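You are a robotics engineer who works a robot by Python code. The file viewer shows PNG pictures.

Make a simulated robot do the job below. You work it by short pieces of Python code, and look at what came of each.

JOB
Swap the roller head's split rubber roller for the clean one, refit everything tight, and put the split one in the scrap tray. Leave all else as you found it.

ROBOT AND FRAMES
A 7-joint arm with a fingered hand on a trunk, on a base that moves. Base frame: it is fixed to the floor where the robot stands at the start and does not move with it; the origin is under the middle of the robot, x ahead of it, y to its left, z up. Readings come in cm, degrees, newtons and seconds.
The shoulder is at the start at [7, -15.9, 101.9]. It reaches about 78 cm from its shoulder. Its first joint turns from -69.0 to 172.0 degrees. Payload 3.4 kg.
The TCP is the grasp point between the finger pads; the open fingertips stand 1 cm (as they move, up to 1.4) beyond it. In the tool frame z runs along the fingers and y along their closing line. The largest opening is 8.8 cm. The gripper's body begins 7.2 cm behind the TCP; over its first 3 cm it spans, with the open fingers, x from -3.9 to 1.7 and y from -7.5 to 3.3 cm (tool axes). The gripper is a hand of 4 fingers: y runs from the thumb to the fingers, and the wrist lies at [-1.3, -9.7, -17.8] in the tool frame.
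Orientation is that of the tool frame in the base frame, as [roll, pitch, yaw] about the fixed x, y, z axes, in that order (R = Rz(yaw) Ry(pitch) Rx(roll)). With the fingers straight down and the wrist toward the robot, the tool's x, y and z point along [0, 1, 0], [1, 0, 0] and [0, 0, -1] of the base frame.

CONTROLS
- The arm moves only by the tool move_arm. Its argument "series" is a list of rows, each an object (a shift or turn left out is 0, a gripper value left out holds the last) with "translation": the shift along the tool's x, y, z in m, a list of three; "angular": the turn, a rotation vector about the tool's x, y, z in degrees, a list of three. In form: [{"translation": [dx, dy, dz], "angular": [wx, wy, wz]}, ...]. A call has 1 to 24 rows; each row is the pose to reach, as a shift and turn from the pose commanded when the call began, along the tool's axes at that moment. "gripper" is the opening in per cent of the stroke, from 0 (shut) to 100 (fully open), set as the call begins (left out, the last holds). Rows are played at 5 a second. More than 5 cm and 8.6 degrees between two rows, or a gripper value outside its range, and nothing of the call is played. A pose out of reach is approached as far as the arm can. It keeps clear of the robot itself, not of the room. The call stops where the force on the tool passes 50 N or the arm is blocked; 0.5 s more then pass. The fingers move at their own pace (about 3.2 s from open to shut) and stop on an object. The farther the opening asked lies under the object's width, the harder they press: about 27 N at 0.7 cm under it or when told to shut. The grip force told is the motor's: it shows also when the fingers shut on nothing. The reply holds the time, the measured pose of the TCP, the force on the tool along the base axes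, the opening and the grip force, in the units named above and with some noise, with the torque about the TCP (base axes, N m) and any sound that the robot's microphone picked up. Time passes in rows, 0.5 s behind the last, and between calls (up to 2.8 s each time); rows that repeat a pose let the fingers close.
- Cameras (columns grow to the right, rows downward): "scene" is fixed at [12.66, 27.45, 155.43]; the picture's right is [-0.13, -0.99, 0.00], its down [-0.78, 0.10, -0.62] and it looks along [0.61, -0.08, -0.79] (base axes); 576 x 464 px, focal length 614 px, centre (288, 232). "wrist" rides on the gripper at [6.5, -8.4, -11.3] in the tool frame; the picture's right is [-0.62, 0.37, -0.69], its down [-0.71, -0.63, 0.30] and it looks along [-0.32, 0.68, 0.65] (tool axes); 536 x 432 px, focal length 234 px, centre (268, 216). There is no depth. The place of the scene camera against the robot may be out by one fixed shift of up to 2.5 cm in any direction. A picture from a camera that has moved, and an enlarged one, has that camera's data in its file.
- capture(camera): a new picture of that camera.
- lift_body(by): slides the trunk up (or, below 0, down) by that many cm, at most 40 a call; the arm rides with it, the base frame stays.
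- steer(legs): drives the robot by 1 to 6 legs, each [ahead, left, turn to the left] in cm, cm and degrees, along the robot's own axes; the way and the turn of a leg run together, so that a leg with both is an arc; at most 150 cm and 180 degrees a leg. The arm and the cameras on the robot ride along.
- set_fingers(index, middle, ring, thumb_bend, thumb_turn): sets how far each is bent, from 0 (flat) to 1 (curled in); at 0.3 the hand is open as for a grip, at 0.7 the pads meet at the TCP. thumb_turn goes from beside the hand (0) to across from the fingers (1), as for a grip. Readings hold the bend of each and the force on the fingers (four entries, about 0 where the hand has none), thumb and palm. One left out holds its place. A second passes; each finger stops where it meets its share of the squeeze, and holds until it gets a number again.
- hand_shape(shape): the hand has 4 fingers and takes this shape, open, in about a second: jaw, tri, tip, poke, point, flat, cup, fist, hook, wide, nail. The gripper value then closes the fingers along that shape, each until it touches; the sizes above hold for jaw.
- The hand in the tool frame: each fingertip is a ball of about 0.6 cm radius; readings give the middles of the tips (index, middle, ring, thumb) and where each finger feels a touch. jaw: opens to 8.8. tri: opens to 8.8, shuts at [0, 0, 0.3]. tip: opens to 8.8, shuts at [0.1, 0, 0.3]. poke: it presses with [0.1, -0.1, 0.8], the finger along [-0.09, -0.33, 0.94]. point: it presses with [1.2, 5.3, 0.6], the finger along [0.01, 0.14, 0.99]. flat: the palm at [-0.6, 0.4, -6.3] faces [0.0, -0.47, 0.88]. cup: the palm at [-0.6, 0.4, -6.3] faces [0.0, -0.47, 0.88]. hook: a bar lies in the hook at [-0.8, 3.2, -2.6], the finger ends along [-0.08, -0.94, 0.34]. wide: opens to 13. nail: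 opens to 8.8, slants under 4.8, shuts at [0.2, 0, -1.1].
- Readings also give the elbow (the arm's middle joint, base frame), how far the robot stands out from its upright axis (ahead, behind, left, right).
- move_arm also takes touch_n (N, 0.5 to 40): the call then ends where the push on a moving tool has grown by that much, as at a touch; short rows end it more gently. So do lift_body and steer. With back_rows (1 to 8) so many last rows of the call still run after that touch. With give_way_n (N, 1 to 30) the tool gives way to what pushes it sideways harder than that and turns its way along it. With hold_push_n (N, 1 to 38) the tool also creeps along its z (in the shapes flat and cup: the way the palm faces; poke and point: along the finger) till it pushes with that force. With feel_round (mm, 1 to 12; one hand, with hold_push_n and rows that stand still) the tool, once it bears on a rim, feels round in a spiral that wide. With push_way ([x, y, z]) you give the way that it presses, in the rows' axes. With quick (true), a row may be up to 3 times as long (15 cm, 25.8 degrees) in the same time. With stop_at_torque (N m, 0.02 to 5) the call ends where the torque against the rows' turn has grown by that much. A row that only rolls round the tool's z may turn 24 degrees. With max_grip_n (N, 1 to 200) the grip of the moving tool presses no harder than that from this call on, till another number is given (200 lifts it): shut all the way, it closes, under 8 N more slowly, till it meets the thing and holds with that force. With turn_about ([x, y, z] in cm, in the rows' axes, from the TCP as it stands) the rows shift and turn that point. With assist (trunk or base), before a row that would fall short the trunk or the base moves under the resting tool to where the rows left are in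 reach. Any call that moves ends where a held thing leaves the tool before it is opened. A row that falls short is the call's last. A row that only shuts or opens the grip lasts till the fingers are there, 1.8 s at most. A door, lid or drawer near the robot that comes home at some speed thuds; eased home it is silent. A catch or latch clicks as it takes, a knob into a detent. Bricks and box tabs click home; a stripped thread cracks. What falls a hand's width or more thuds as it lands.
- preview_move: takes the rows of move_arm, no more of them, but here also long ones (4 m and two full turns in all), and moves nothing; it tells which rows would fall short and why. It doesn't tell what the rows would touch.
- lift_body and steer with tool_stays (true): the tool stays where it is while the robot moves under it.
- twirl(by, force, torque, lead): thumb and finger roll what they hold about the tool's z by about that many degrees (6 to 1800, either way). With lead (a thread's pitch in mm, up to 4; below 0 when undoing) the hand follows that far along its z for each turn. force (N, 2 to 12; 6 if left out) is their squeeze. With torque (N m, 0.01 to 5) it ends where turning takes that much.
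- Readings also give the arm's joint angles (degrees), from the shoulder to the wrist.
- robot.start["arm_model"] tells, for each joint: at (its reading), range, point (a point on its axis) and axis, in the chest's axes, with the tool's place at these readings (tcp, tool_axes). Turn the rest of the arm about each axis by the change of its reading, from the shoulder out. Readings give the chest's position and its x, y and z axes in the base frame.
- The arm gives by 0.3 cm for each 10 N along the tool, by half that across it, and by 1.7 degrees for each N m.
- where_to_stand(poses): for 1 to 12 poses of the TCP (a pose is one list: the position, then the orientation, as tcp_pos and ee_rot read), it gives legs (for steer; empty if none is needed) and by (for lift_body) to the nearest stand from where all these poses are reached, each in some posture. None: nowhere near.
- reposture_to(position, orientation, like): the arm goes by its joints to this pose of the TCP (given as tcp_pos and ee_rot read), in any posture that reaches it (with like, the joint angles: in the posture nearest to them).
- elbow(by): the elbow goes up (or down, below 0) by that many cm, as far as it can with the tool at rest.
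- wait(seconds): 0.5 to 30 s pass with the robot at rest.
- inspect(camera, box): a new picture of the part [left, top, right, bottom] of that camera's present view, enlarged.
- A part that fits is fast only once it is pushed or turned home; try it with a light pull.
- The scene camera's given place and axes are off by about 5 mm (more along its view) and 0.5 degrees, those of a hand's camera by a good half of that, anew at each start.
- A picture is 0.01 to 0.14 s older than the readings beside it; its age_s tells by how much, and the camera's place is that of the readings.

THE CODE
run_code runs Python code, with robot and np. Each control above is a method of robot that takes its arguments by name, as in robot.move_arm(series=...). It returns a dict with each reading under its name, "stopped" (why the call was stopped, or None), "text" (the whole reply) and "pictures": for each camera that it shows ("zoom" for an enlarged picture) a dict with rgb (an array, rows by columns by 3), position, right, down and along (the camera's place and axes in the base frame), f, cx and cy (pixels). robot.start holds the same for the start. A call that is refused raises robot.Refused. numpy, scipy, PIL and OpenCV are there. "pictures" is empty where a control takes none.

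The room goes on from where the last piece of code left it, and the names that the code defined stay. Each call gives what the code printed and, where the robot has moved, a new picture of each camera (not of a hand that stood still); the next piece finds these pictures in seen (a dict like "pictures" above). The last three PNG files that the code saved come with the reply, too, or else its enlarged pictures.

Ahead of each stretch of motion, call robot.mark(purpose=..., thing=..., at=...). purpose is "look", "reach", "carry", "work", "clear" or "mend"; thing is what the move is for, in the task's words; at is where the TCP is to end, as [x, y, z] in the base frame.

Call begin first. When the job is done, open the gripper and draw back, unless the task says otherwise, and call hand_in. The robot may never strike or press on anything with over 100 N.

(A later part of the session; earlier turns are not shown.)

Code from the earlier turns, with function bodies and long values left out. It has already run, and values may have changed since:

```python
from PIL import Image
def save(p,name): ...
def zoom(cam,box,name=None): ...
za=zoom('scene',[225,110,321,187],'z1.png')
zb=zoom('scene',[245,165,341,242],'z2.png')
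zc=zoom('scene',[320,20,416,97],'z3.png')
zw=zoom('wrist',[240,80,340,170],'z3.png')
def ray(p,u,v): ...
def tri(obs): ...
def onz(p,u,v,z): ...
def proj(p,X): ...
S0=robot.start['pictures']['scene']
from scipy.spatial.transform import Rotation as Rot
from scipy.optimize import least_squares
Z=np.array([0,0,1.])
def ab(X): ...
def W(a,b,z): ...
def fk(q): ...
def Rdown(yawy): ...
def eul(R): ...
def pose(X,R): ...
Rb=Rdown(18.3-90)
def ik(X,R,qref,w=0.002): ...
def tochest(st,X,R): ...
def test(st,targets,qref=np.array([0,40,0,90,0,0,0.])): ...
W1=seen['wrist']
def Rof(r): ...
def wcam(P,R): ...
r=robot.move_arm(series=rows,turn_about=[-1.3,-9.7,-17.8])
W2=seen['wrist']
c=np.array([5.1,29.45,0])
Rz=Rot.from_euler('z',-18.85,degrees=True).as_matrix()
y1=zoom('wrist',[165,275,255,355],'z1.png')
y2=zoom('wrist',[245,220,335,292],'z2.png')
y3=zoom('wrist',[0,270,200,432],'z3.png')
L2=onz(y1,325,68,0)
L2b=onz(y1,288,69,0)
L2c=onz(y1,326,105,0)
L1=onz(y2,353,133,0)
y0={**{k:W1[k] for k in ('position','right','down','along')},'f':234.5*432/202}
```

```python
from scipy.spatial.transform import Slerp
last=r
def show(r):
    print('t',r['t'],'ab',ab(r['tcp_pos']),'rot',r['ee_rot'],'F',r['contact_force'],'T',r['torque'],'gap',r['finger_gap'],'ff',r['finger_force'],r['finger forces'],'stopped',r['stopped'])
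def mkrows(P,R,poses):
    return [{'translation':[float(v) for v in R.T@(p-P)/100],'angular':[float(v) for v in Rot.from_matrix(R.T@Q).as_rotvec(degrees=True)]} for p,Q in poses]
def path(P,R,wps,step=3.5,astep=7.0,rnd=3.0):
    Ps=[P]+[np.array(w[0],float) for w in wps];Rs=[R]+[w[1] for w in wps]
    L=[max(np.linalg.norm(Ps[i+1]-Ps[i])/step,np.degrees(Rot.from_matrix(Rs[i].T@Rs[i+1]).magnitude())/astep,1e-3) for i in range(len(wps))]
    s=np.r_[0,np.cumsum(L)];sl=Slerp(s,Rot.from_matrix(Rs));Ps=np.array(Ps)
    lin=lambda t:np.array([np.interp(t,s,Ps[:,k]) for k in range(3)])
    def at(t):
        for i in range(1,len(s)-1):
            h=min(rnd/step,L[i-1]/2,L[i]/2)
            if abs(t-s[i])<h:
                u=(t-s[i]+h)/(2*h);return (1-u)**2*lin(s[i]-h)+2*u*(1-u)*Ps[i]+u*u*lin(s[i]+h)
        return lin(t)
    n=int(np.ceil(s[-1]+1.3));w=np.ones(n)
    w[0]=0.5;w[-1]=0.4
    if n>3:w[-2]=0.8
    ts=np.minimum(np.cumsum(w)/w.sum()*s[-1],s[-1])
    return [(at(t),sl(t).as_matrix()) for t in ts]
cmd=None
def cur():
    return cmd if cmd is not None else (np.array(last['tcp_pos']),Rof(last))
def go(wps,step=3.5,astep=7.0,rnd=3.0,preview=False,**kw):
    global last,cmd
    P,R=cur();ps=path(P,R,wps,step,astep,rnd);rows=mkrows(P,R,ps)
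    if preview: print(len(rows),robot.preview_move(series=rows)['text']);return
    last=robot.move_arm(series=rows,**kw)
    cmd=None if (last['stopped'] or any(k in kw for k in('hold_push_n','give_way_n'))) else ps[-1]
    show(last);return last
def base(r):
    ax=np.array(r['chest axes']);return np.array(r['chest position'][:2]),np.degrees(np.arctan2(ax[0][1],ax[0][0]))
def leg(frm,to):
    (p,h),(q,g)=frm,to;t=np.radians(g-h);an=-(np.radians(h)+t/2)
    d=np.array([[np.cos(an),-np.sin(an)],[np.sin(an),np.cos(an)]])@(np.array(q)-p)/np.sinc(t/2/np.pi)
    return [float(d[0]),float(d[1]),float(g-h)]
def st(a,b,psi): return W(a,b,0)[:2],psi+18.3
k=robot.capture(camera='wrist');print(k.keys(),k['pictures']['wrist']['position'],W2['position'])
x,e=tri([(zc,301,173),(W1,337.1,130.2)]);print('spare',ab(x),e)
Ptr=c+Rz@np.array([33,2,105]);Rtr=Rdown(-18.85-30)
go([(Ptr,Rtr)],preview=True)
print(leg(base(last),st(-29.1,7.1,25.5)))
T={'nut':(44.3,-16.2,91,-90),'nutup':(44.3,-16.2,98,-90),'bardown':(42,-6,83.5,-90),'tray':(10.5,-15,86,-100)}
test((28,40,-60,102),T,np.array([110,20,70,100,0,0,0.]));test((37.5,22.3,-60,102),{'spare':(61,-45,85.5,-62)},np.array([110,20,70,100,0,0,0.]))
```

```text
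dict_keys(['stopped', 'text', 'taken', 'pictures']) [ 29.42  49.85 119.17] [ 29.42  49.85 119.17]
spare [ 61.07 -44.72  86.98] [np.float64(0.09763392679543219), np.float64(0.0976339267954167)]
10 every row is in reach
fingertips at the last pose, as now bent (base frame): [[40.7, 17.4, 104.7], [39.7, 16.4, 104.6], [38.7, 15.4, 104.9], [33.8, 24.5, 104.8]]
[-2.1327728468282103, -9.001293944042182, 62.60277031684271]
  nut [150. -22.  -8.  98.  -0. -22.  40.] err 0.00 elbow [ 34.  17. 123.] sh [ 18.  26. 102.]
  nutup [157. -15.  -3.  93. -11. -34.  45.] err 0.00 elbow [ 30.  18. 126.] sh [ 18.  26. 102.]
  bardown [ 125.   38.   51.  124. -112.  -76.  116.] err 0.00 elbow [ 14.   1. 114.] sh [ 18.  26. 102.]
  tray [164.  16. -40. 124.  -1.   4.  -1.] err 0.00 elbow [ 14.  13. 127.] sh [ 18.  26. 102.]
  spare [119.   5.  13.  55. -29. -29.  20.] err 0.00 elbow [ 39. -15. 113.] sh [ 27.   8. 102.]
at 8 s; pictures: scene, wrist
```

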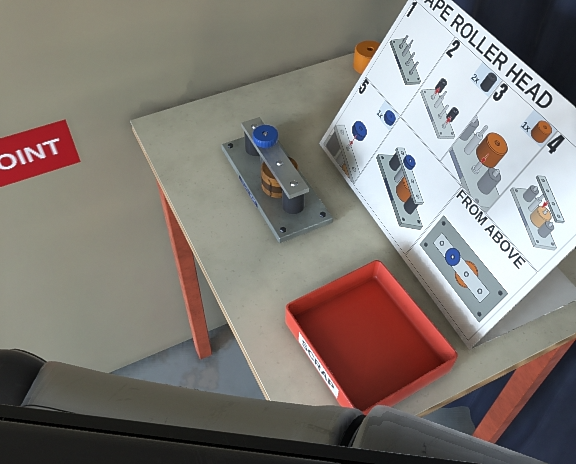

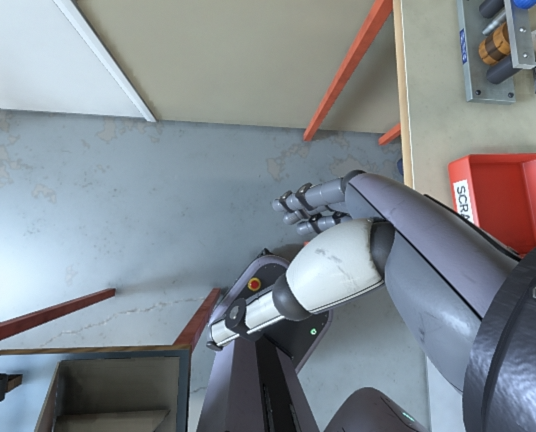

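```python
robot.mark(purpose='reach',thing='blue thumb nut of the roller head',at=[82.2,21.6,100.0])
go([(Ptr,Rtr)],step=4.5,astep=8)
print(last['joint angles'],last['elbow'],last['stands out'])
def drive(*tos):
    global last,cmd
    f=base(last);ls=[]
    for t in tos: ls.append(leg(f,st(*t)));f=st(*t)
    last=robot.steer(legs=ls);cmd=None
    p,h=base(last);print(ls,'now',ab([*p,0]),h-18.3,last['robot x, y, heading'],last['stands out']);show(last)
drive((-29.1,7.1,25.5))
```

```text
t 11.1 ab [  1.35  -2.72 104.79] rot [-179.4, -0.2, 41.3] F [-0.2, 0.5, 0.7] T [-0.01, 0.02, -0.02] gap 8.78 ff 0.0 [0.0, 0.1, 0.0, 0.0, 0.1, 0.0] stopped None
[154.8, 20.3, 77.6, 117.7, -62.8, -93.7, 115.7] [15.93, 1.52, 126.33] [38.3, 22.5, 26.0, 28.9]
[[-2.1419266609436547, -8.945412024196575, 62.60277031684271]] now [-29.     7.05   0.  ] 25.658667940944415 [5.32, 20.69, 43.7] [38.4, 24.8, 25.2, 28.9]
t 14.4 ab [ -0.41  23.18 104.93] rot [-179.6, -0.1, 104.1] F [0.4, 0.0, 1.0] T [-0.01, 0.0, -0.04] gap 8.78 ff 0.1 [0.0, 0.0, 0.0, 0.0, 0.1, 0.0] stopped None
at 14 s; pictures: scene, wrist
```

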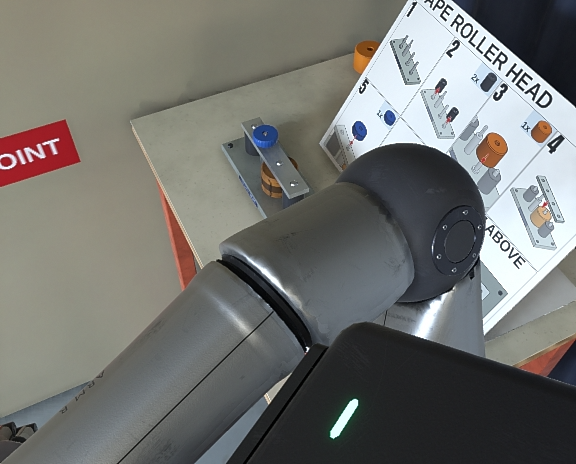

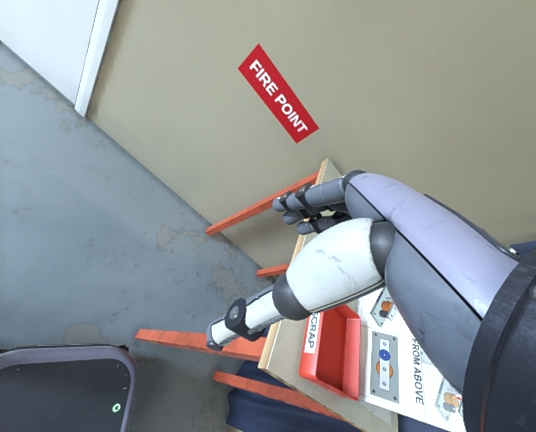

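```python
W3=seen['wrist']
p,h=base(last);c=np.array([*p,0]);Rz=Rot.from_euler('z',h,degrees=True).as_matrix()
print('leg1',Rz.T@(onz(W3,135.5,337.5,0)-c),Rz.T@(onz(W3,140,329,0)-c),'leg2',Rz.T@(L2-c),'base side',Rz.T@(onz(W3,137,380,20)-c),Rz.T@(onz(W3,128,431,20)-c))
y1=zoom('wrist',[60,300,200,412],'z1.png')
cl=Rz.T@(onz(W3,135.5,337.5,0)-c)
if cl[1]<-22.2: drive((13.4,27.4,25.5))
```

```text
leg1 [ 23.93 -23.29   0.  ] [ 27.08 -24.29   0.  ] leg2 [24.06 22.81  0.  ] base side [ 12.39 -20.65  20.  ] [ -0.6  -21.18  20.  ]
[[47.03120118821142, 0.04504968515247413, -0.15866794094441872]] now [13.42 27.42  0.  ] 25.63038694610695 [38.86, 53.37, 43.8] [38.3, 25.8, 25.2, 28.9]
t 17.3 ab [ 42.12  43.51 104.89] rot [-179.6, -0.2, 104.1] F [-0.2, 0.1, 0.5] T [-0.03, -0.01, 0.0] gap 8.78 ff 0.1 [0.0, 0.0, 0.1, 0.0, 0.0, 0.0] stopped None
at 17 s; pictures: scene, wrist, z1.png
```

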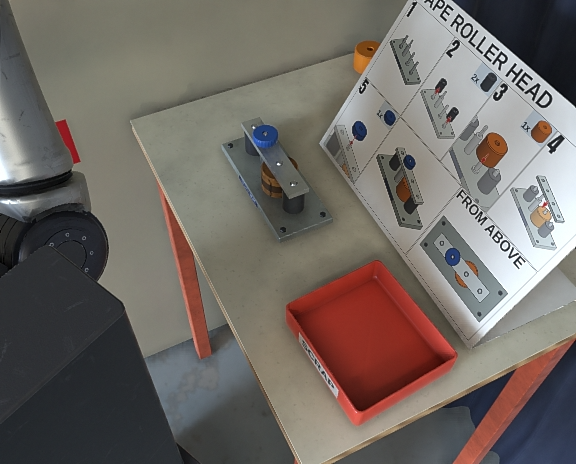

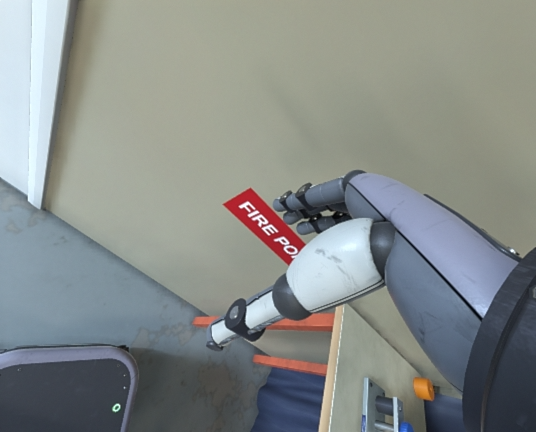

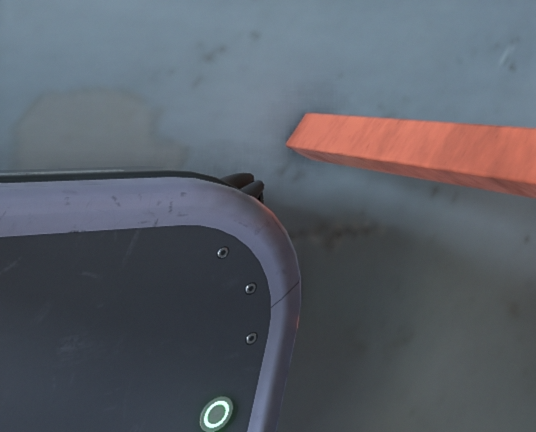

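```python
W4=seen['wrist']
drive((28,40,-60))
```

```text
[[11.230213900714057, 17.9474174560785, -85.63038694610695]] now [27.95 39.95  0.  ] -59.79316709889129 [49.04, 69.49, -41.7] [38.3, 25.9, 25.2, 28.9]
t 21.4 ab [ 46.39  12.68 104.84] rot [-179.5, -0.2, 18.8] F [0.1, 0.2, 0.4] T [0.03, -0.01, -0.01] gap 8.78 ff 0.1 [0.1, 0.0, 0.0, 0.1, 0.0, 0.0] stopped None
at 21 s; pictures: scene, wrist
```

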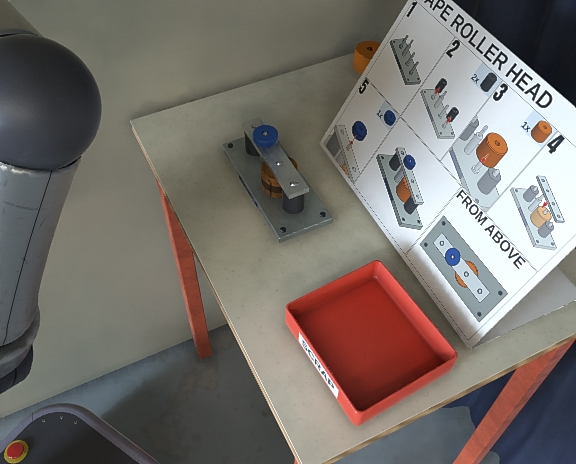

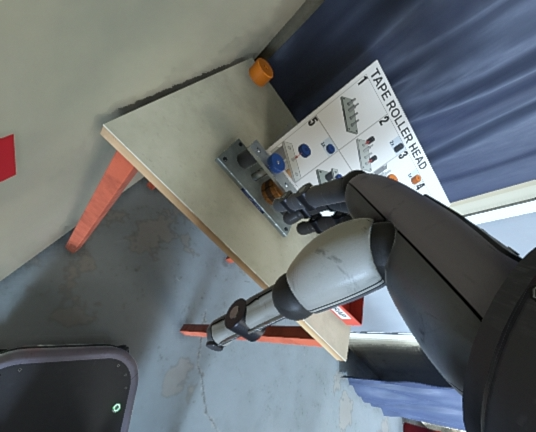

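```python
W5=seen['wrist'];r5=last
v5=zoom('wrist',[210,132,310,222],'z1.png')
v5b=zoom('wrist',[220,40,310,112],'z2.png')
print(v5['f'],v5['cx'],v5['cy'])
go([(W(44.3,-12,98),Rb)],preview=True)
print(last['joint angles'],ab(last['elbow']))
```

```text
1125.5 306.4 403.2
9 every row is in reach
fingertips at the last pose, as now bent (base frame): [[82.7, 21.0, 97.8], [81.4, 20.4, 97.7], [80.1, 20.0, 98.0], [79.1, 30.2, 97.9]]
[154.8, 20.3, 77.6, 117.7, -62.8, -93.6, 115.7] [ 17.8   11.85 126.35]
at 21 s; pictures: scene, wrist, z1.png, z2.png
```

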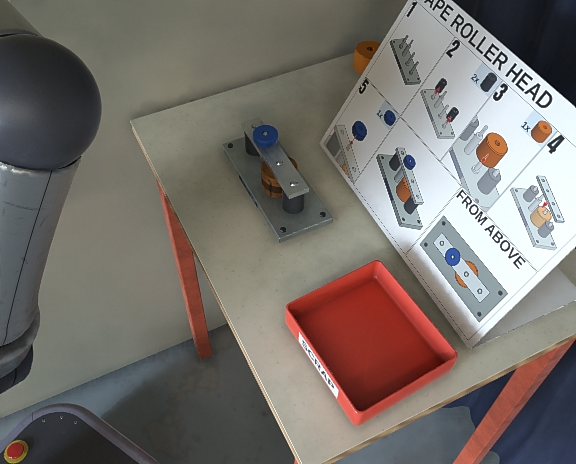

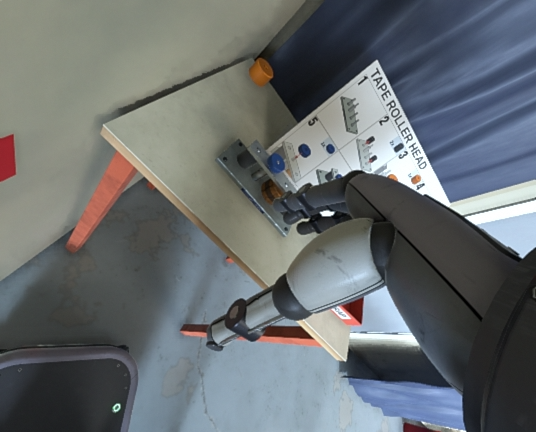

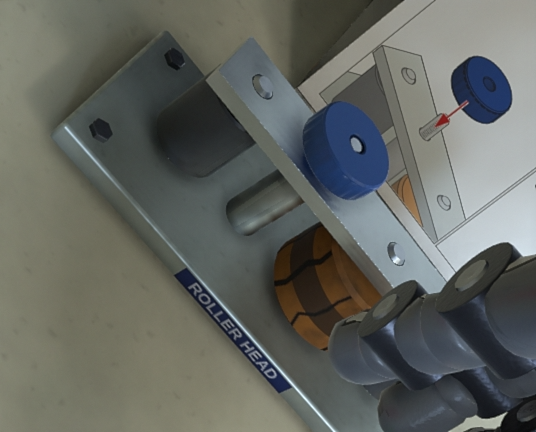

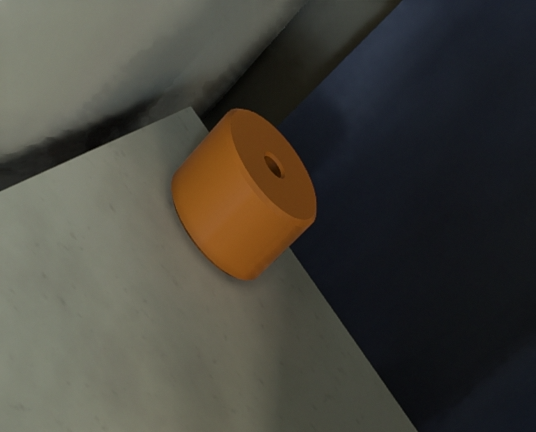

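```python
x,e=tri([(za,241.5,142),(zw,326,106),(v5,356,145)]);print(ab(x),e)
last=robot.hand_shape(shape='tip');print(last['fingertips'])
go([(W(44.4,-10,96.5),Rb)],step=4.5,gripper=70)
print(last['joint angles'],ab(last['elbow']),last['fingertips'])
r6=last;W6=last['pictures']['wrist']
v6=zoom('wrist',[170,110,370,290],'z1.png')
```

```text
[ 44.65 -16.3   91.16] [np.float64(0.34545804260630714), np.float64(0.24301095205218612), np.float64(0.17980923554214884)]
[[0.05, 4.81, 0.18], [-0.82, -0.28, -3.59], [-2.14, -0.54, -4.29], [-0.01, -4.9, 0.16]]
t 25.0 ab [ 44.38 -10.05  96.42] rot [-179.9, 0.1, 18.3] F [-0.2, 0.1, -0.2] T [0.0, -0.04, -0.02] gap 6.56 ff 0.1 [0.1, 0.0, 0.0, 0.1, 0.0, 0.0] stopped None
[137.9, 34.8, 55.3, 107.2, -91.9, -78.3, 94.7] [ 14.41   3.72 118.77] [[-0.04, 3.76, 0.41], [-0.85, -0.36, -3.89], [-2.09, -0.66, -4.54], [-0.02, -3.84, 0.29]]
Traceback (most recent call last):
  File "code20", line 6, in <module>
    r6=last;W6=last['pictures']['wrist']
               ~~~~~~~~~~~~~~~~^^^^^^^^^
KeyError: 'wrist'
at 25 s; pictures: scene, wrist
```

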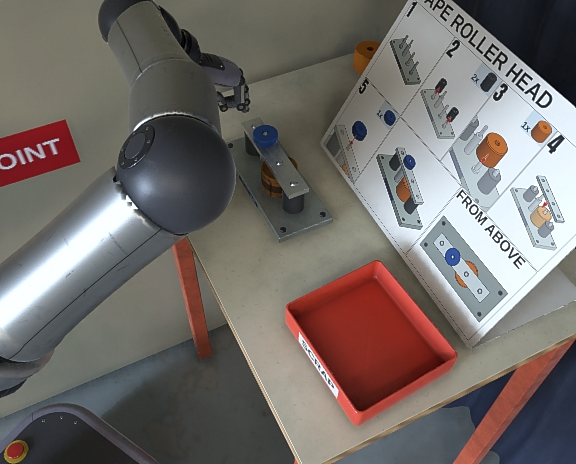

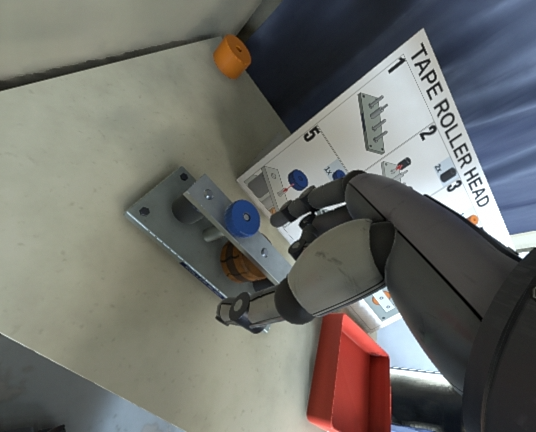

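```python
r6=last;W6=seen['wrist']
v6=zoom('wrist',[185,170,295,270],'z1.png')
v6b=zoom('wrist',[115,155,215,235],'z2.png')
s6=zoom('scene',[195,65,291,142],'z3.png')
v6c=zoom('wrist',[190,20,280,92])
v6d=zoom('wrist',[205,270,295,342])
print(last['text'])
```

```text
t: 25.0
tcp_pos: [80.29, 27.39, 96.42]
ee_rot: [-179.9, 0.1, 18.3]
contact_force: [-0.2, 0.1, -0.2]
torque: [0.0, -0.04, -0.02]
finger_gap: 6.56
finger_force: 0.1
shape: tip
bend: [0.41, 0.93, 0.95, 0.39, 0.99]
finger forces: [0.1, 0.0, 0.0, 0.1, 0.0, 0.0]
fingertips: [[-0.04, 3.76, 0.41], [-0.85, -0.36, -3.89], [-2.09, -0.66, -4.54], [-0.02, -3.84, 0.29]]
joint angles: [137.9, 34.8, 55.3, 107.2, -91.9, -78.3, 94.7]
elbow: [47.51, 31.06, 118.77]
joints allow a turn about the tool's z of: [120.0, -180.0]
trunk travel left (down, up): [-64.2, 19.8]
robot x, y, heading: [49.03, 69.49, -41.7]
stands out: [56.2, 25.9, 25.2, 37.4]
chest position: [49.01, 69.67, 101.89]
chest axes: [[0.7494, -0.6621, -0.0006], [0.6621, 0.7494, 0.001], [-0.0002, -0.0011, 1.0]]
stops so far: 1
at 25 s; pictures: z1.png, z2.png, z3.png
```

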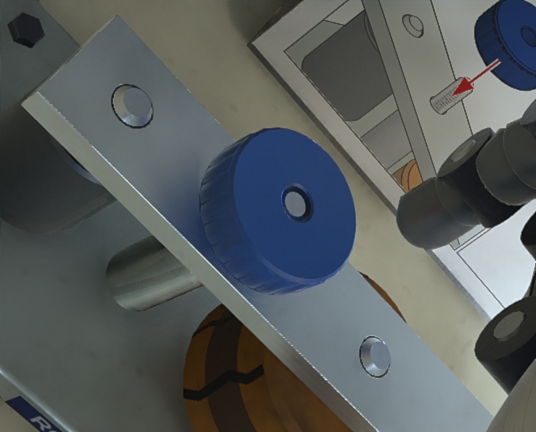

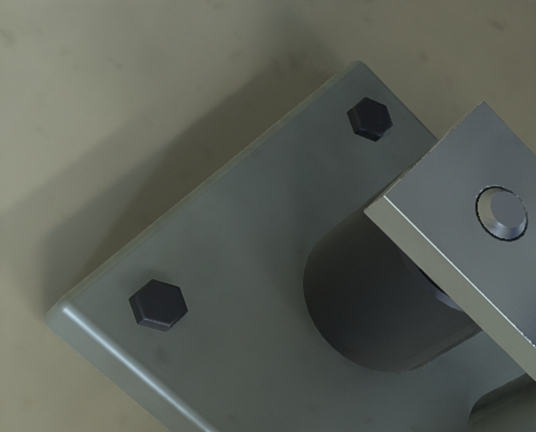

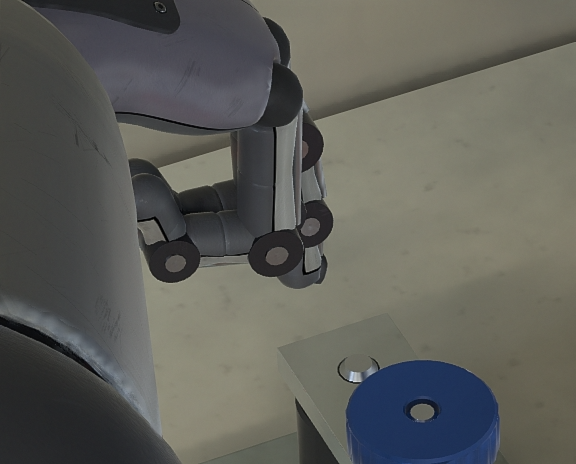

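```python
save(v6c,'z1.png');save(v6d,'z2.png')
import os;print(sorted(os.listdir('.')))
```

```text
['.link', '.mark', '.new', '.shown', 'now.json', 'pics', 'printed.txt', 'z1.png', 'z2.png', 'z3.png']
at 25 s; pictures: z1.png, z2.png
```

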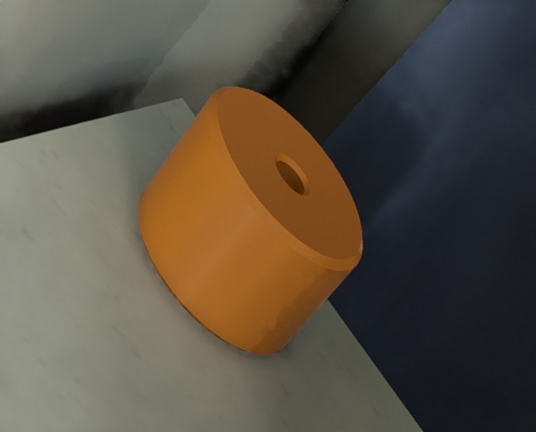

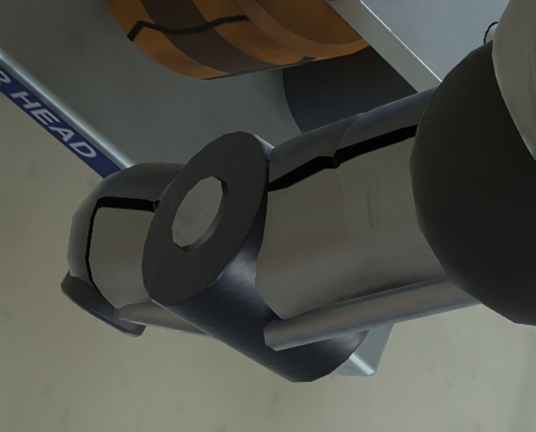

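```python
def zcam(p,box):
    w,h=(576,464) if p['cx']==288 else (536,432)
    s=min(w/(box[2]-box[0]),h/(box[3]-box[1]));m=((box[0]+box[2])/2,(box[1]+box[3])/2)
    return {**{k:p[k] for k in('position','right','down','along')},'f':p['f']*s,'cx':(p['cx']-m[0])*s+w/2,'cy':(p['cy']-m[1])*s+h/2}
v1=zcam(W1,[255,100,355,190])
OBS=[]
def add(view,p,**d):
    for k,uv in d.items(): OBS.append((view,p,k,np.array(uv,float)))
add('S',za,stud=(241.5,142),pinF=(178,93),pinR=(328,314),pinN=(412.5,438),barFL=(97,78),barFR=(208,44),boltFL=(32,211))
add('S',zb,boltNL=(228,385),boltNR=(466,294),barNL=(266,183),barNR=(384,140))
add('S',zc,spare=(301,173))
add('w0',zw,stud=(326,106),pinR=(294,180),pinN=(286,236),boltFL=(209,73),boltNL=(159,289),boltNR=(247,368),barNL=(262,236),barNR=(302,279),barFL=(289,50))
add('w1',v1,stud=(264,118),pinF=(227,77),pinR=(251,217),pinN=(263,295),boltFL=(111,63),boltNL=(149,378),boltNR=(233,413),barFL=(204,40),barNL=(251,333),spare=(422,145))
add('w5',v5,stud=(356,145),pinF=(266,86),pinR=(399,253),boltFL=(103,128),boltFR=(177,57),barFL=(220,68),barFR=(252,37));add('w5',v5b,spare=(274,165))
add('w6',v6,stud=(295,204),pinF=(138,103),pinR=(378,355),barFL=(37,90),barFR=(117,14));add('w6',v6b,boltFL=(160,301),boltFR=(371,116));add('w6',v6c,spare=(293,174))
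BALL=[]
def addball(view,p,r,i,es): BALL.append((view,p,np.array(r['tcp_pos'])+Rof(r)@np.array(r['fingertips'][i]),es))
addball('w',v6,r6,0,[(397,220),(399,203),(410,188),(403,238),(416,247),(430,249)])
addball('w',v6d,r6,3,[(70,240),(73,212),(85,190),(103,173),(135,163)])
addball('S',s6,r6,0,[(279,277),(288,286),(300,289),(312,286)])
def corr(p,d):
    M=np.array([p['right'],p['down'],p['along']]).T;N=M@Rot.from_rotvec(d[3:],degrees=True).as_matrix()
    return {**p,'position':np.array(p['position'])+M@d[:3],'right':N[:,0],'down':N[:,1],'along':N[:,2]}
def bundle(wb=1.0):
    global dS,dW,PTS
    names=sorted({o[2] for o in OBS});views=sorted({o[0] for o in OBS}-{'S'})
    X0=[tri([(o[1],*o[3]) for o in OBS if o[2]==n])[0] for n in names]
    nv=len(views)
    def res(x):
        dS,dW=x[:6],x[6:12];dv=x[12:12+6*nv].reshape(-1,6);X=x[12+6*nv:].reshape(-1,3);out=[]
        for v,p,n,uv in OBS:
            q=corr(p,dS if v=='S' else dW+dv[views.index(v)]);out+=list((proj(q,X[names.index(n)])-uv)/1.2)
        for v,p,cen,es in BALL:
            q=corr(p,dS if v=='S' else dW)
            for e in es:
                o,d=ray(q,*e);out.append(wb*(np.linalg.norm(np.cross(cen-o,d))-0.62)/0.08)
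        zz=lambda n:X[names.index(n)][2]
        for g in (['pinF','pinR','pinN'],['barFL','barFR','barNL','barNR'],['boltFL','boltFR','boltNL','boltNR']):
            out+=[(zz(n)-zz(g[0]))/0.03 for n in g[1:]]
        return np.r_[out,dS/np.r_[[1.2]*3,[0.5]*3],dW/np.r_[[0.3]*3,[0.3]*3],(dv/np.r_[[0.04]*3,[0.08]*3]).ravel()]
    s=least_squares(res,np.r_[np.zeros(12+6*nv),np.ravel(X0)],loss='soft_l1')
    dS,dW=s.x[:6],s.x[6:12];PTS=dict(zip(names,s.x[12+6*nv:].reshape(-1,3)))
    sd=np.sqrt(np.diag(np.linalg.inv(s.jac.T@s.jac)))
    print('dS',dS,'dW',dW,'rms',np.sqrt(np.mean(s.fun[:2*len(OBS)]**2)),'balls',s.fun[2*len(OBS):2*len(OBS)+sum(len(b[3]) for b in BALL)]*0.08/wb)
    for i,n in enumerate(names): print(n,ab(PTS[n]),sd[12+6*nv+3*i:15+6*nv+3*i])
bundle(0.01);bundle(1)
```

```text
dS [-0.02 -0.06  1.17  0.13  0.53 -0.2 ] dW [-0.02  0.08 -0.12 -0.18  0.15  0.09] rms 1.4549168932182988 balls [-0.51 -0.2   0.11 -0.37 -0.1   0.11 -0.33 -0.24 -0.13 -0.01  0.13  0.15 -0.13 -0.41 -0.37]
barFL [ 50.02 -15.11  89.3 ] [0.17 0.17 0.33]
barFR [ 50.04 -18.29  89.27] [0.17 0.16 0.33]
barNL [ 32.98 -15.27  89.32] [0.14 0.14 0.34]
barNR [ 33.04 -18.42  89.3 ] [0.14 0.13 0.33]
boltFL [ 51.13 -13.39  84.28] [0.18 0.17 0.34]
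boltFR [ 51.2  -19.96  84.28] [0.18 0.17 0.34]
boltNL [ 31.47 -13.55  84.28] [0.14 0.15 0.34]
boltNR [ 31.55 -20.16  84.27] [0.13 0.13 0.34]
pinF [ 48.34 -16.71  89.44] [0.17 0.16 0.33]
pinN [ 34.8  -16.84  89.43] [0.14 0.14 0.33]
pinR [ 39.45 -16.81  89.43] [0.15 0.14 0.33]
spare [ 61.14 -45.6   86.85] [0.23 0.22 0.36]
stud [ 44.36 -16.72  91.12] [0.16 0.15 0.33]
dS [ 0.13  0.48  2.02  0.1   0.48 -0.22] dW [-0.51  0.35  0.5  -0.22  0.07  0.03] rms 1.447192491580223 balls [-0.08 -0.12 -0.13  0.01  0.04  0.05  0.04  0.06  0.06  0.05  0.02  0.   -0.   -0.03 -0.05]
barFL [ 49.93 -15.15  88.39] [0.07 0.08 0.09]
barFR [ 49.95 -18.33  88.37] [0.08 0.08 0.09]
barNL [ 32.92 -15.32  88.42] [0.09 0.08 0.1 ]
barNR [ 32.98 -18.47  88.4 ] [0.09 0.07 0.1 ]
boltFL [ 51.04 -13.42  83.37] [0.08 0.08 0.1 ]
boltFR [ 51.11 -19.98  83.38] [0.08 0.1  0.1 ]
boltNL [ 31.42 -13.61  83.37] [0.09 0.08 0.1 ]
boltNR [ 31.5  -20.2   83.37] [0.09 0.08 0.1 ]
pinF [ 48.25 -16.74  88.55] [0.07 0.08 0.09]
pinN [ 34.73 -16.88  88.54] [0.08 0.07 0.09]
pinR [ 39.37 -16.84  88.54] [0.07 0.07 0.09]
spare [ 61.06 -45.58  85.92] [0.16 0.18 0.15]
stud [ 44.27 -16.76  90.22] [0.07 0.07 0.09]
at 25 s; pictures: none, as the robot has not moved
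```

```python
import cv2
bundle(0.01)
def overlay(p,d,name,balls=(),curves=()):
    q=corr(p,d);im=np.ascontiguousarray(p['rgb']).astype(np.uint8).copy()
    im=(255*(im/255.)**0.7).astype(np.uint8)
    for cen,rad in balls:
        v=cen-q['position'];v/=np.linalg.norm(v);e1=np.cross(v,[0.3,0.1,1]);e1/=np.linalg.norm(e1);e2=np.cross(v,e1)
        t=np.linspace(0,2*np.pi,40)[:,None];cv2.polylines(im,[np.int32(proj(q,cen+rad*(np.cos(t)*e1+np.sin(t)*e2))*16-8)],True,(255,0,0),1,cv2.LINE_AA,4)
    for cv in curves: cv2.polylines(im,[np.int32(proj(q,cv)*16-8)],True,(0,255,0),1,cv2.LINE_AA,4)
    Image.fromarray(im).save(name)
def tips(r): return [(np.array(r['tcp_pos'])+Rof(r)@np.array(t),0.6) for t in r['fingertips']]
def circ(cen,rad,R=np.eye(3)):
    t=np.linspace(0,2*np.pi,60)[:,None];return np.array(cen)+rad*(np.cos(t)*R[:,0]+np.sin(t)*R[:,1])
overlay(v6,dW,'z1.png',tips(r6));overlay(v6d,dW,'z2.png',tips(r6));overlay(s6,dS,'z3.png',tips(r6))
```

```text
dS [-0.02 -0.06  1.17  0.13  0.53 -0.2 ] dW [-0.02  0.08 -0.12 -0.18  0.15  0.09] rms 1.4549168932182988 balls [-0.51 -0.2   0.11 -0.37 -0.1   0.11 -0.33 -0.24 -0.13 -0.01  0.13  0.15 -0.13 -0.41 -0.37]
barFL [ 50.02 -15.11  89.3 ] [0.17 0.17 0.33]
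barFR [ 50.04 -18.29  89.27] [0.17 0.16 0.33]
barNL [ 32.98 -15.27  89.32] [0.14 0.14 0.34]
barNR [ 33.04 -18.42  89.3 ] [0.14 0.13 0.33]
boltFL [ 51.13 -13.39  84.28] [0.18 0.17 0.34]
boltFR [ 51.2  -19.96  84.28] [0.18 0.17 0.34]
boltNL [ 31.47 -13.55  84.28] [0.14 0.15 0.34]
boltNR [ 31.55 -20.16  84.27] [0.13 0.13 0.34]
pinF [ 48.34 -16.71  89.44] [0.17 0.16 0.33]
pinN [ 34.8  -16.84  89.43] [0.14 0.14 0.33]
pinR [ 39.45 -16.81  89.43] [0.15 0.14 0.33]
spare [ 61.14 -45.6   86.85] [0.23 0.22 0.36]
stud [ 44.36 -16.72  91.12] [0.16 0.15 0.33]
at 25 s; pictures: z1.png, z2.png, z3.png
```

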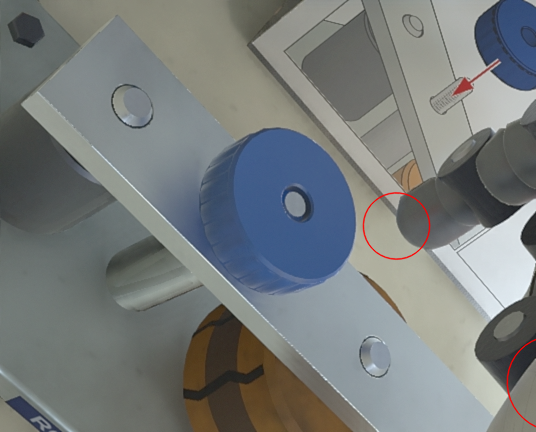

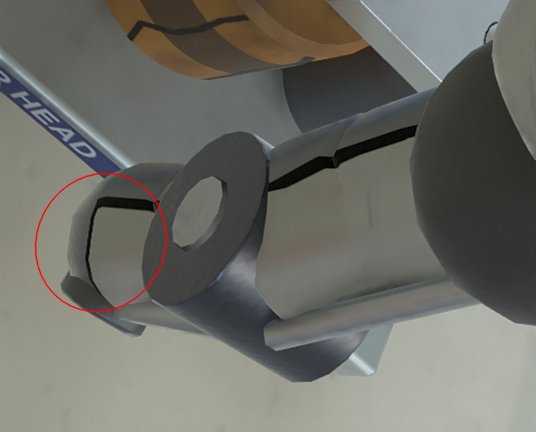

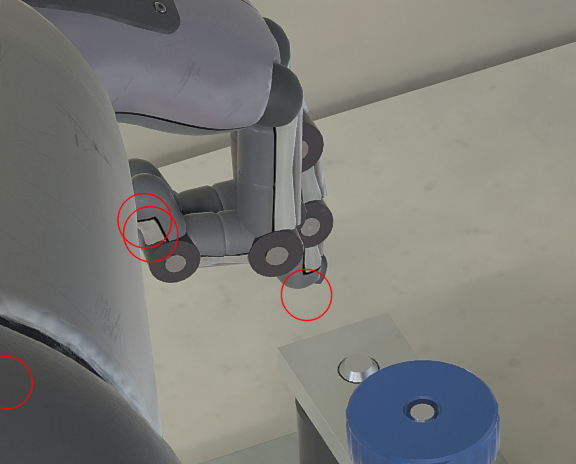

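```python
bundle(1.5)
def fitcirc(obs,c0,r0,fixz=None,fixxy=False):
    def res(x):
        cen=np.array([*(c0[:2] if fixxy else x[:2]),x[2] if fixz is None else fixz]);out=[]
        for p,d,es in obs:
            q=corr(p,d)
            out+=[np.linalg.norm(onz(q,*e,cen[2])-cen)-x[3] for e in es]
        return np.r_[out,1e-4*(x-np.r_[c0,r0])]
    s=least_squares(res,np.r_[c0,r0]);return ab(s.x[:3]),round(s.x[3],3),round(float(np.abs(s.fun).max()),3)
print('nut top',fitcirc([(za,dS,[(168,137),(243,90),(317,137),(243,191)]),(v6,dW,[(232,190),(278,128),(355,218),(313,279)])],PTS['stud'],1.9))
print('nut bottom',fitcirc([(za,dS,[(243,227),(200,218),(285,218)]),(v6,dW,[(199,205),(222,268),(205,175)])],PTS['stud']-1.5*Z,1.9,fixxy=True))
qS=corr(zb,dS)
print('bar thickness',[ (t,proj(qS,PTS['barNL']-t*Z)) for t in (0.7,0.8,0.9)])
print('spare top',fitcirc([(zc,dS,[(217,172),(300,124),(290,226),(240,210)]),(v6c,dW,[(218,110),(232,87),(361,245),(335,259),(262,207)])],PTS['spare'],2.4))
print('spare bottom',fitcirc([(zc,dS,[(205,294),(228,314),(252,324)]),(v6c,dW,[(141,235),(180,305),(255,354)])],PTS['spare']-4*Z,2.5,fixxy=True))
print('old top',fitcirc([(za,dS,[(224,345),(250,395),(300,415),(432,335),(400,292)])],PTS['pinR']-1.5*Z,2.4,fixxy=True))
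print('old bottom',fitcirc([(zb,dS,[(110,155),(150,188),(205,199)])],PTS['pinR']-5*Z,2.5,fixxy=True))
print('table corner',ab(tri([(corr(S0,dS),131,120),(corr(W5,dW),103,124),(corr(W1,dW),227,47)])[0]),ab(tri([(corr(v5b,dW),191,106),(corr(v6c,dW),183,98)])[0]))
overlay(v6,dW,'z1.png',tips(r6));overlay(s6,dS,'z3.png',tips(r6))
```

```text
dS [ 0.18  0.48  2.07  0.1   0.45 -0.23] dW [-0.5   0.35  0.51 -0.23  0.05  0.  ] rms 1.4458487266174664 balls [-0.08 -0.12 -0.13  0.01  0.04  0.05  0.02  0.05  0.05  0.05  0.02 -0.    0.   -0.01 -0.03]
barFL [ 49.93 -15.16  88.37] [0.07 0.06 0.08]
barFR [ 49.94 -18.33  88.35] [0.07 0.07 0.08]
barNL [ 32.92 -15.33  88.4 ] [0.09 0.07 0.09]
barNR [ 32.98 -18.48  88.38] [0.09 0.07 0.09]
boltFL [ 51.03 -13.42  83.36] [0.08 0.07 0.09]
boltFR [ 51.11 -19.98  83.36] [0.08 0.09 0.1 ]
boltNL [ 31.42 -13.62  83.36] [0.08 0.07 0.09]
boltNR [ 31.5  -20.21  83.36] [0.09 0.08 0.1 ]
pinF [ 48.24 -16.75  88.53] [0.07 0.06 0.08]
pinN [ 34.73 -16.89  88.52] [0.08 0.06 0.08]
pinR [ 39.36 -16.85  88.53] [0.06 0.06 0.08]
spare [ 61.06 -45.57  85.9 ] [0.15 0.18 0.15]
stud [ 44.26 -16.76  90.21] [0.06 0.06 0.07]
nut top (array([ 44.24, -16.81,  90.27]), np.float64(1.848), 0.039)
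nut bottom (array([ 44.26, -16.76,  88.92]), np.float64(1.75), 0.037)
bar thickness [(0.7, array([266.3 , 202.58])), (0.8, array([266.26, 205.36])), (0.9, array([266.21, 208.14]))]
spare top (array([ 60.97, -45.47,  85.95]), np.float64(2.612), 0.096)
spare bottom (array([ 61.06, -45.57,  82.05]), np.float64(2.745), 0.06)
old top (array([ 39.36, -16.85,  87.5 ]), np.float64(2.584), 0.04)
old bottom (array([ 39.36, -16.85,  83.71]), np.float64(2.841), 0.021)
table corner [65.79 -0.65 81.63] [ 66.56 -52.17  81.1 ]
at 25 s; pictures: z1.png, z3.png
```

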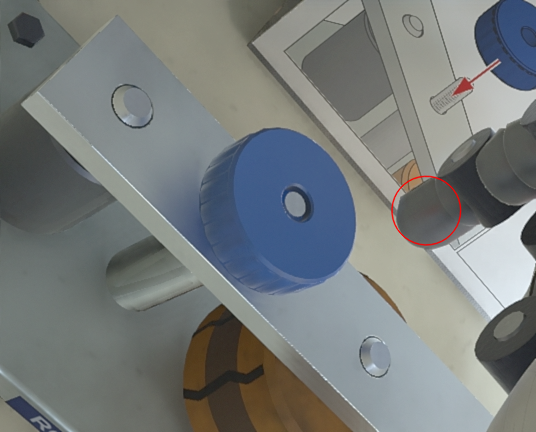

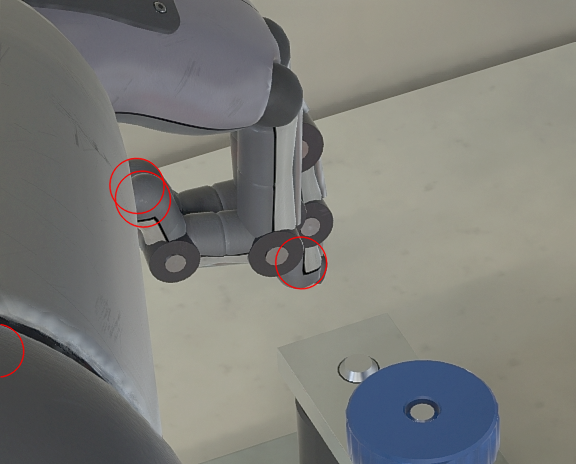

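```python
Rh=Rdown(18.3-90+0.6)
Pn=W(44.25,-16.78,90.15)
def mark(p,t,X): robot.mark(purpose=p,thing=t,at=[round(float(v),1) for v in X])
mark('reach','blue thumb nut of the roller head',Pn)
go([(Pn+3.5*Z,Rh),(Pn,Rh)],step=2.2,rnd=2,gripper=58)
r7=last;print(last['fingertips'],last['joint angles'])
v7=zoom('wrist',[210,215,310,305],'z1.png')
s7=zoom('scene',[220,95,316,172],'z2.png')
overlay(v7,dW,'z3.png',tips(r7),[circ(W(44.25,-16.78,90.27),1.85),circ(W(44.25,-16.78,89),1.85)])
```

```text
t 26.8 ab [ 44.13 -16.76  90.13] rot [-180.0, 0.0, 18.6] F [-0.3, 0.6, 0.4] T [0.03, 0.0, 0.04] gap 5.26 ff 0.0 [0.1, 0.0, 0.1, 0.0, 0.0, 0.0] stopped None
[[0.06, 3.2, 0.29], [-0.85, -0.36, -3.89], [-2.09, -0.66, -4.54], [0.04, -3.23, 0.28]] [128.1, 34.6, 50.3, 97.7, -99.4, -68.6, 90.8]
at 27 s; pictures: scene, wrist, z1.png, z2.png, z3.png
```

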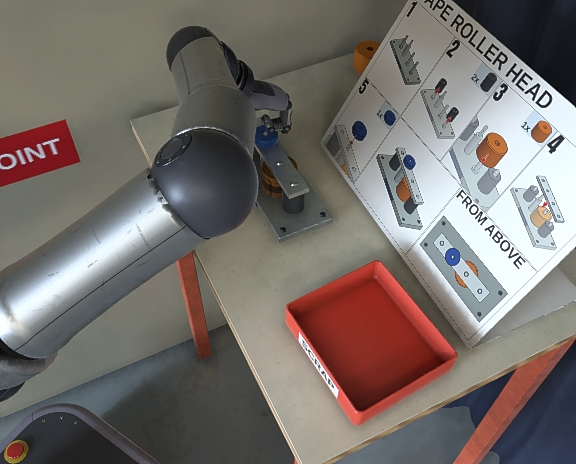

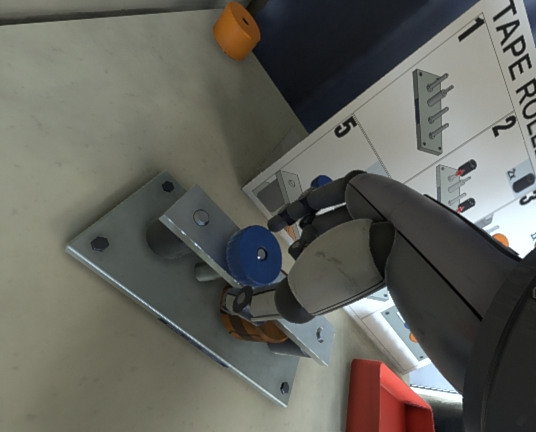

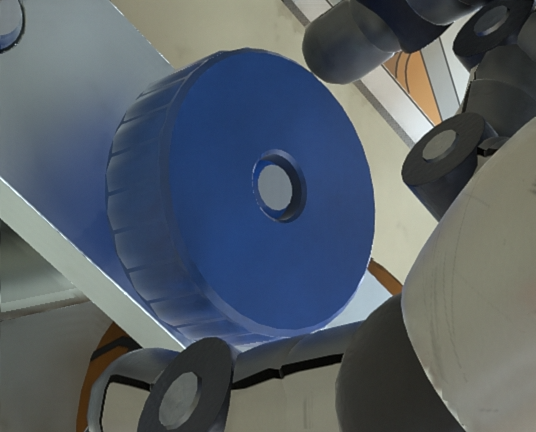

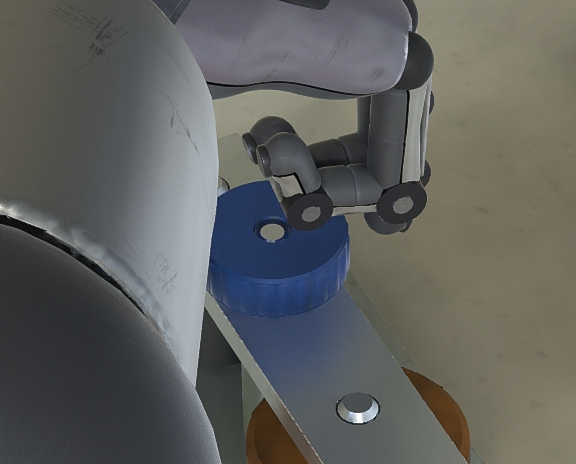

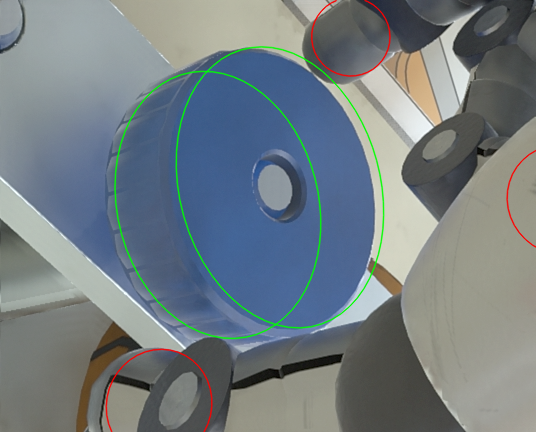

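```python
W7=seen['wrist']
v7b=zoom('wrist',[145,170,235,242]);v7c=zoom('wrist',[265,325,355,397]);v7d=zoom('wrist',[190,0,280,72])
Pn=W(44.33,-16.78,90.0)
mark('work','blue thumb nut of the roller head',Pn)
go([(Pn,Rh)],gripper=48)
last=robot.twirl(by=-360,force=8,lead=-1.5);cmd=None;print(last['text'])
v8=zoom('wrist',[210,215,310,305],'z1.png')
s8=zoom('scene',[220,95,316,172],'z2.png')
```

```text
t 28.2 ab [ 44.26 -16.79  89.98] rot [-179.9, 0.0, 18.6] F [0.1, 0.6, 0.5] T [0.01, -0.01, -0.03] gap 4.24 ff 0.0 [0.0, 0.0, 0.1, 0.0, 0.0, 0.0] stopped None
t: 65.2
tcp_pos: [82.54, 20.85, 90.22]
ee_rot: [-179.7, 0.1, 19.5]
contact_force: [0.4, -0.6, -0.8]
mean force: [0.07, 0.07, -0.53]
torque: [0.01, 0.04, 0.02]
finger_gap: 4.16
finger_force: 0.1
shape: tip
bend: [0.51, 0.93, 0.96, 0.51, 1.0]
finger forces: [0.0, 0.1, 0.1, 0.1, 0.1, 0.1]
fingertips: [[0.03, 2.7, 0.28], [-0.7, -0.27, -4.03], [-2.2, -0.6, -4.69], [0.04, -2.79, 0.4]]
joint angles: [133.5, 29.9, 41.8, 97.2, -93.6, -61.9, 90.5]
elbow: [50.16, 31.02, 118.04]
trunk travel left (down, up): [-64.2, 19.8]
robot x, y, heading: [49.03, 69.49, -41.7]
stands out: [61.8, 25.9, 25.2, 35.9]
chest position: [49.01, 69.56, 102.05]
chest axes: [[0.7494, -0.6621, -0.0008], [0.6621, 0.7494, 0.001], [-0.0001, -0.0013, 1.0]]
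stops so far: 1
fingers rolled: -360.0
strokes: 4
at 65 s; pictures: scene, wrist, z1.png, z2.png
```

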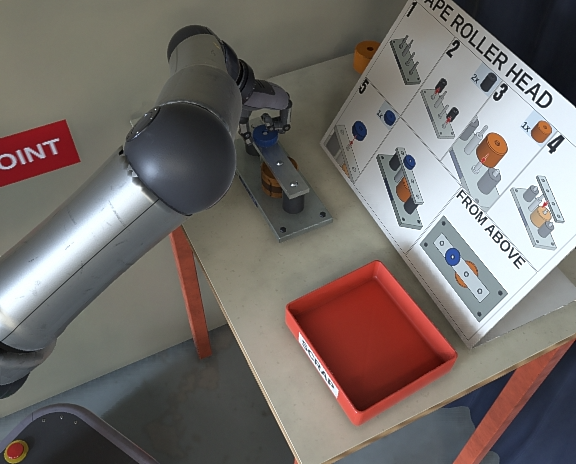

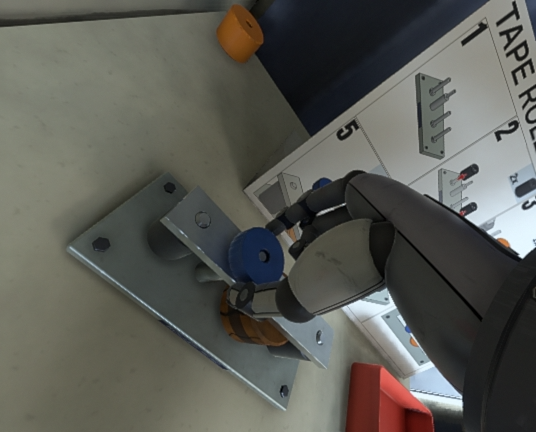

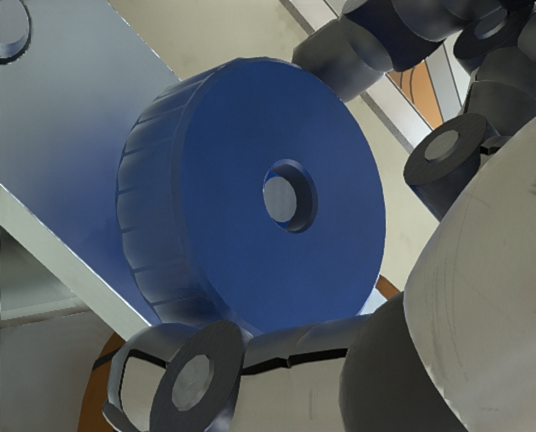

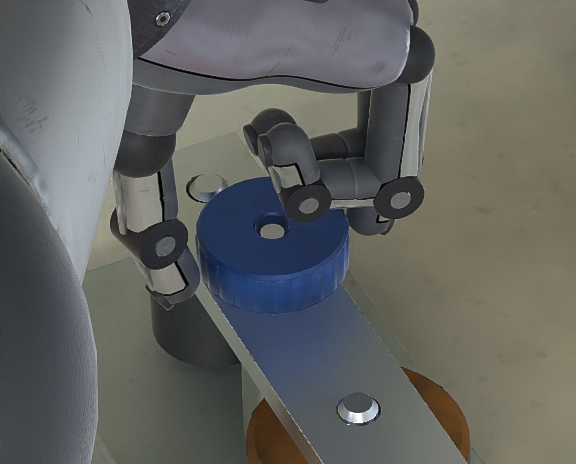

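```python
def bluedge(p,cols=(262,285),rows=(270,340)):
    im=np.asarray(p['rgb']).astype(float)[rows[0]:rows[1],cols[0]:cols[1]].mean(1);return im
for s_ in (s7,s8):
    pr=bluedge(s_,rows=(265,325));g=np.linalg.norm(np.diff(pr,axis=0),axis=1);print(np.round(g).astype(int))
print(proj(corr(s7,dS),W(42.5,-16,89))-proj(corr(s7,dS),W(42.5,-16,90)))
save(v7b,'z1.png');save(v7c,'z2.png');save(v7d,'z3.png');print(ab(last['tcp_pos']))
```

```text
[ 0  0  0  1  0  0  1  0  0  0  1  1  3 50  5  2  1  2 32 19  3  5  1  1  1  1  1  0  3  1  2  2  1  4  1  3  0  1  0  2  1  1  2  2  1  1  1  1  1
  1  8 17  4  3  2  1  1  1  1]
[ 0  0  1  0  0  0  0  1  3 34 20  3  2  2 16  8  1  5  2  1  1  3  1  1  2  2  0  0  2  1  1  3  1  4  1  2  1  1  1  2  1  1  1  1  1  3  7  9 16
  8  1  1  1  0  0  1  1  0  1]
[ 0.8  29.32]
[ 44.46 -16.97  90.22]
at 65 s; pictures: z1.png, z2.png, z3.png
```

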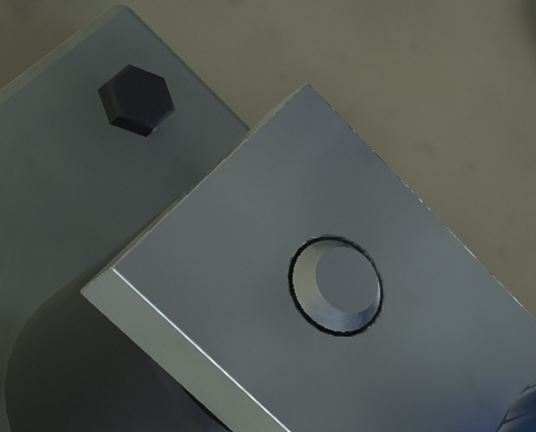

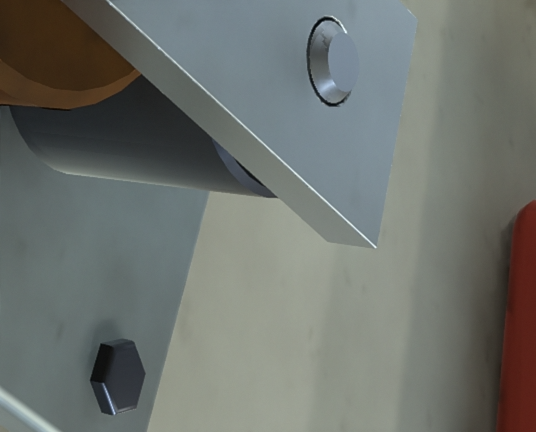

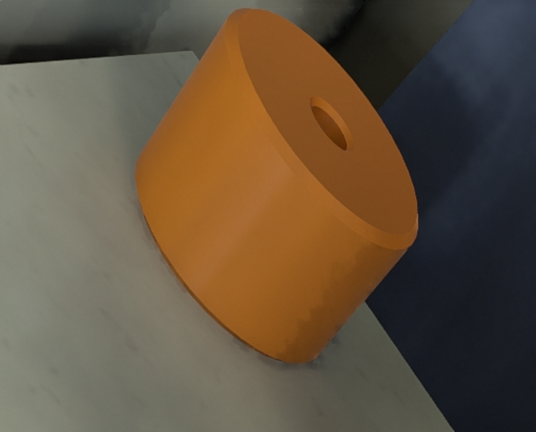

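```python
add('w7',v7,stud=(274,188));add('w7',v7b,pinF=(346,281),barFL=(114,268),barFR=(309,84),boltFR=(143,97));add('w7',v7c,pinN=(342,63),barNL=(376,247),barNR=(417,15),boltNL=(124,374));add('w7',v7d,spare=(332,124))
last=robot.twirl(by=-1800,force=8,lead=-1.3);cmd=None;print(last['text']);print(ab(last['tcp_pos']))
v9=zoom('wrist',[210,215,310,305],'z1.png')
s9=zoom('scene',[220,95,316,172],'z2.png')
```

```text
t: 133.8
tcp_pos: [82.45, 21.0, 90.53]
ee_rot: [179.8, -0.2, 149.7]
contact_force: [0.5, 0.2, -0.7]
mean force: [-0.29, 0.12, 0.21]
torque: [0.01, 0.0, -0.01]
finger_gap: 4.39
finger_force: 0.0
shape: tip
bend: [0.5, 0.93, 0.96, 0.5, 1.0]
finger forces: [0.1, 0.0, 0.0, 0.1, 0.0, 0.0]
fingertips: [[0.02, 2.82, 0.25], [-0.7, -0.27, -4.03], [-2.2, -0.6, -4.69], [0.0, -2.92, 0.3]]
joint angles: [104.9, 32.3, 70.9, 49.3, -36.2, -87.9, -86.9]
elbow: [53.67, 27.72, 107.58]
trunk travel left (down, up): [-64.2, 19.8]
robot x, y, heading: [49.03, 69.49, -41.7]
stands out: [65.1, 25.9, 25.2, 35.3]
chest position: [49.02, 69.53, 102.02]
chest axes: [[0.7494, -0.6621, -0.001], [0.6621, 0.7494, 0.0012], [0.0, -0.0016, 1.0]]
stops so far: 1
fingers rolled: -850.0
strokes: 6
[ 44.42 -16.8   90.53]
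at 134 s; pictures: scene, wrist, z1.png, z2.png
```

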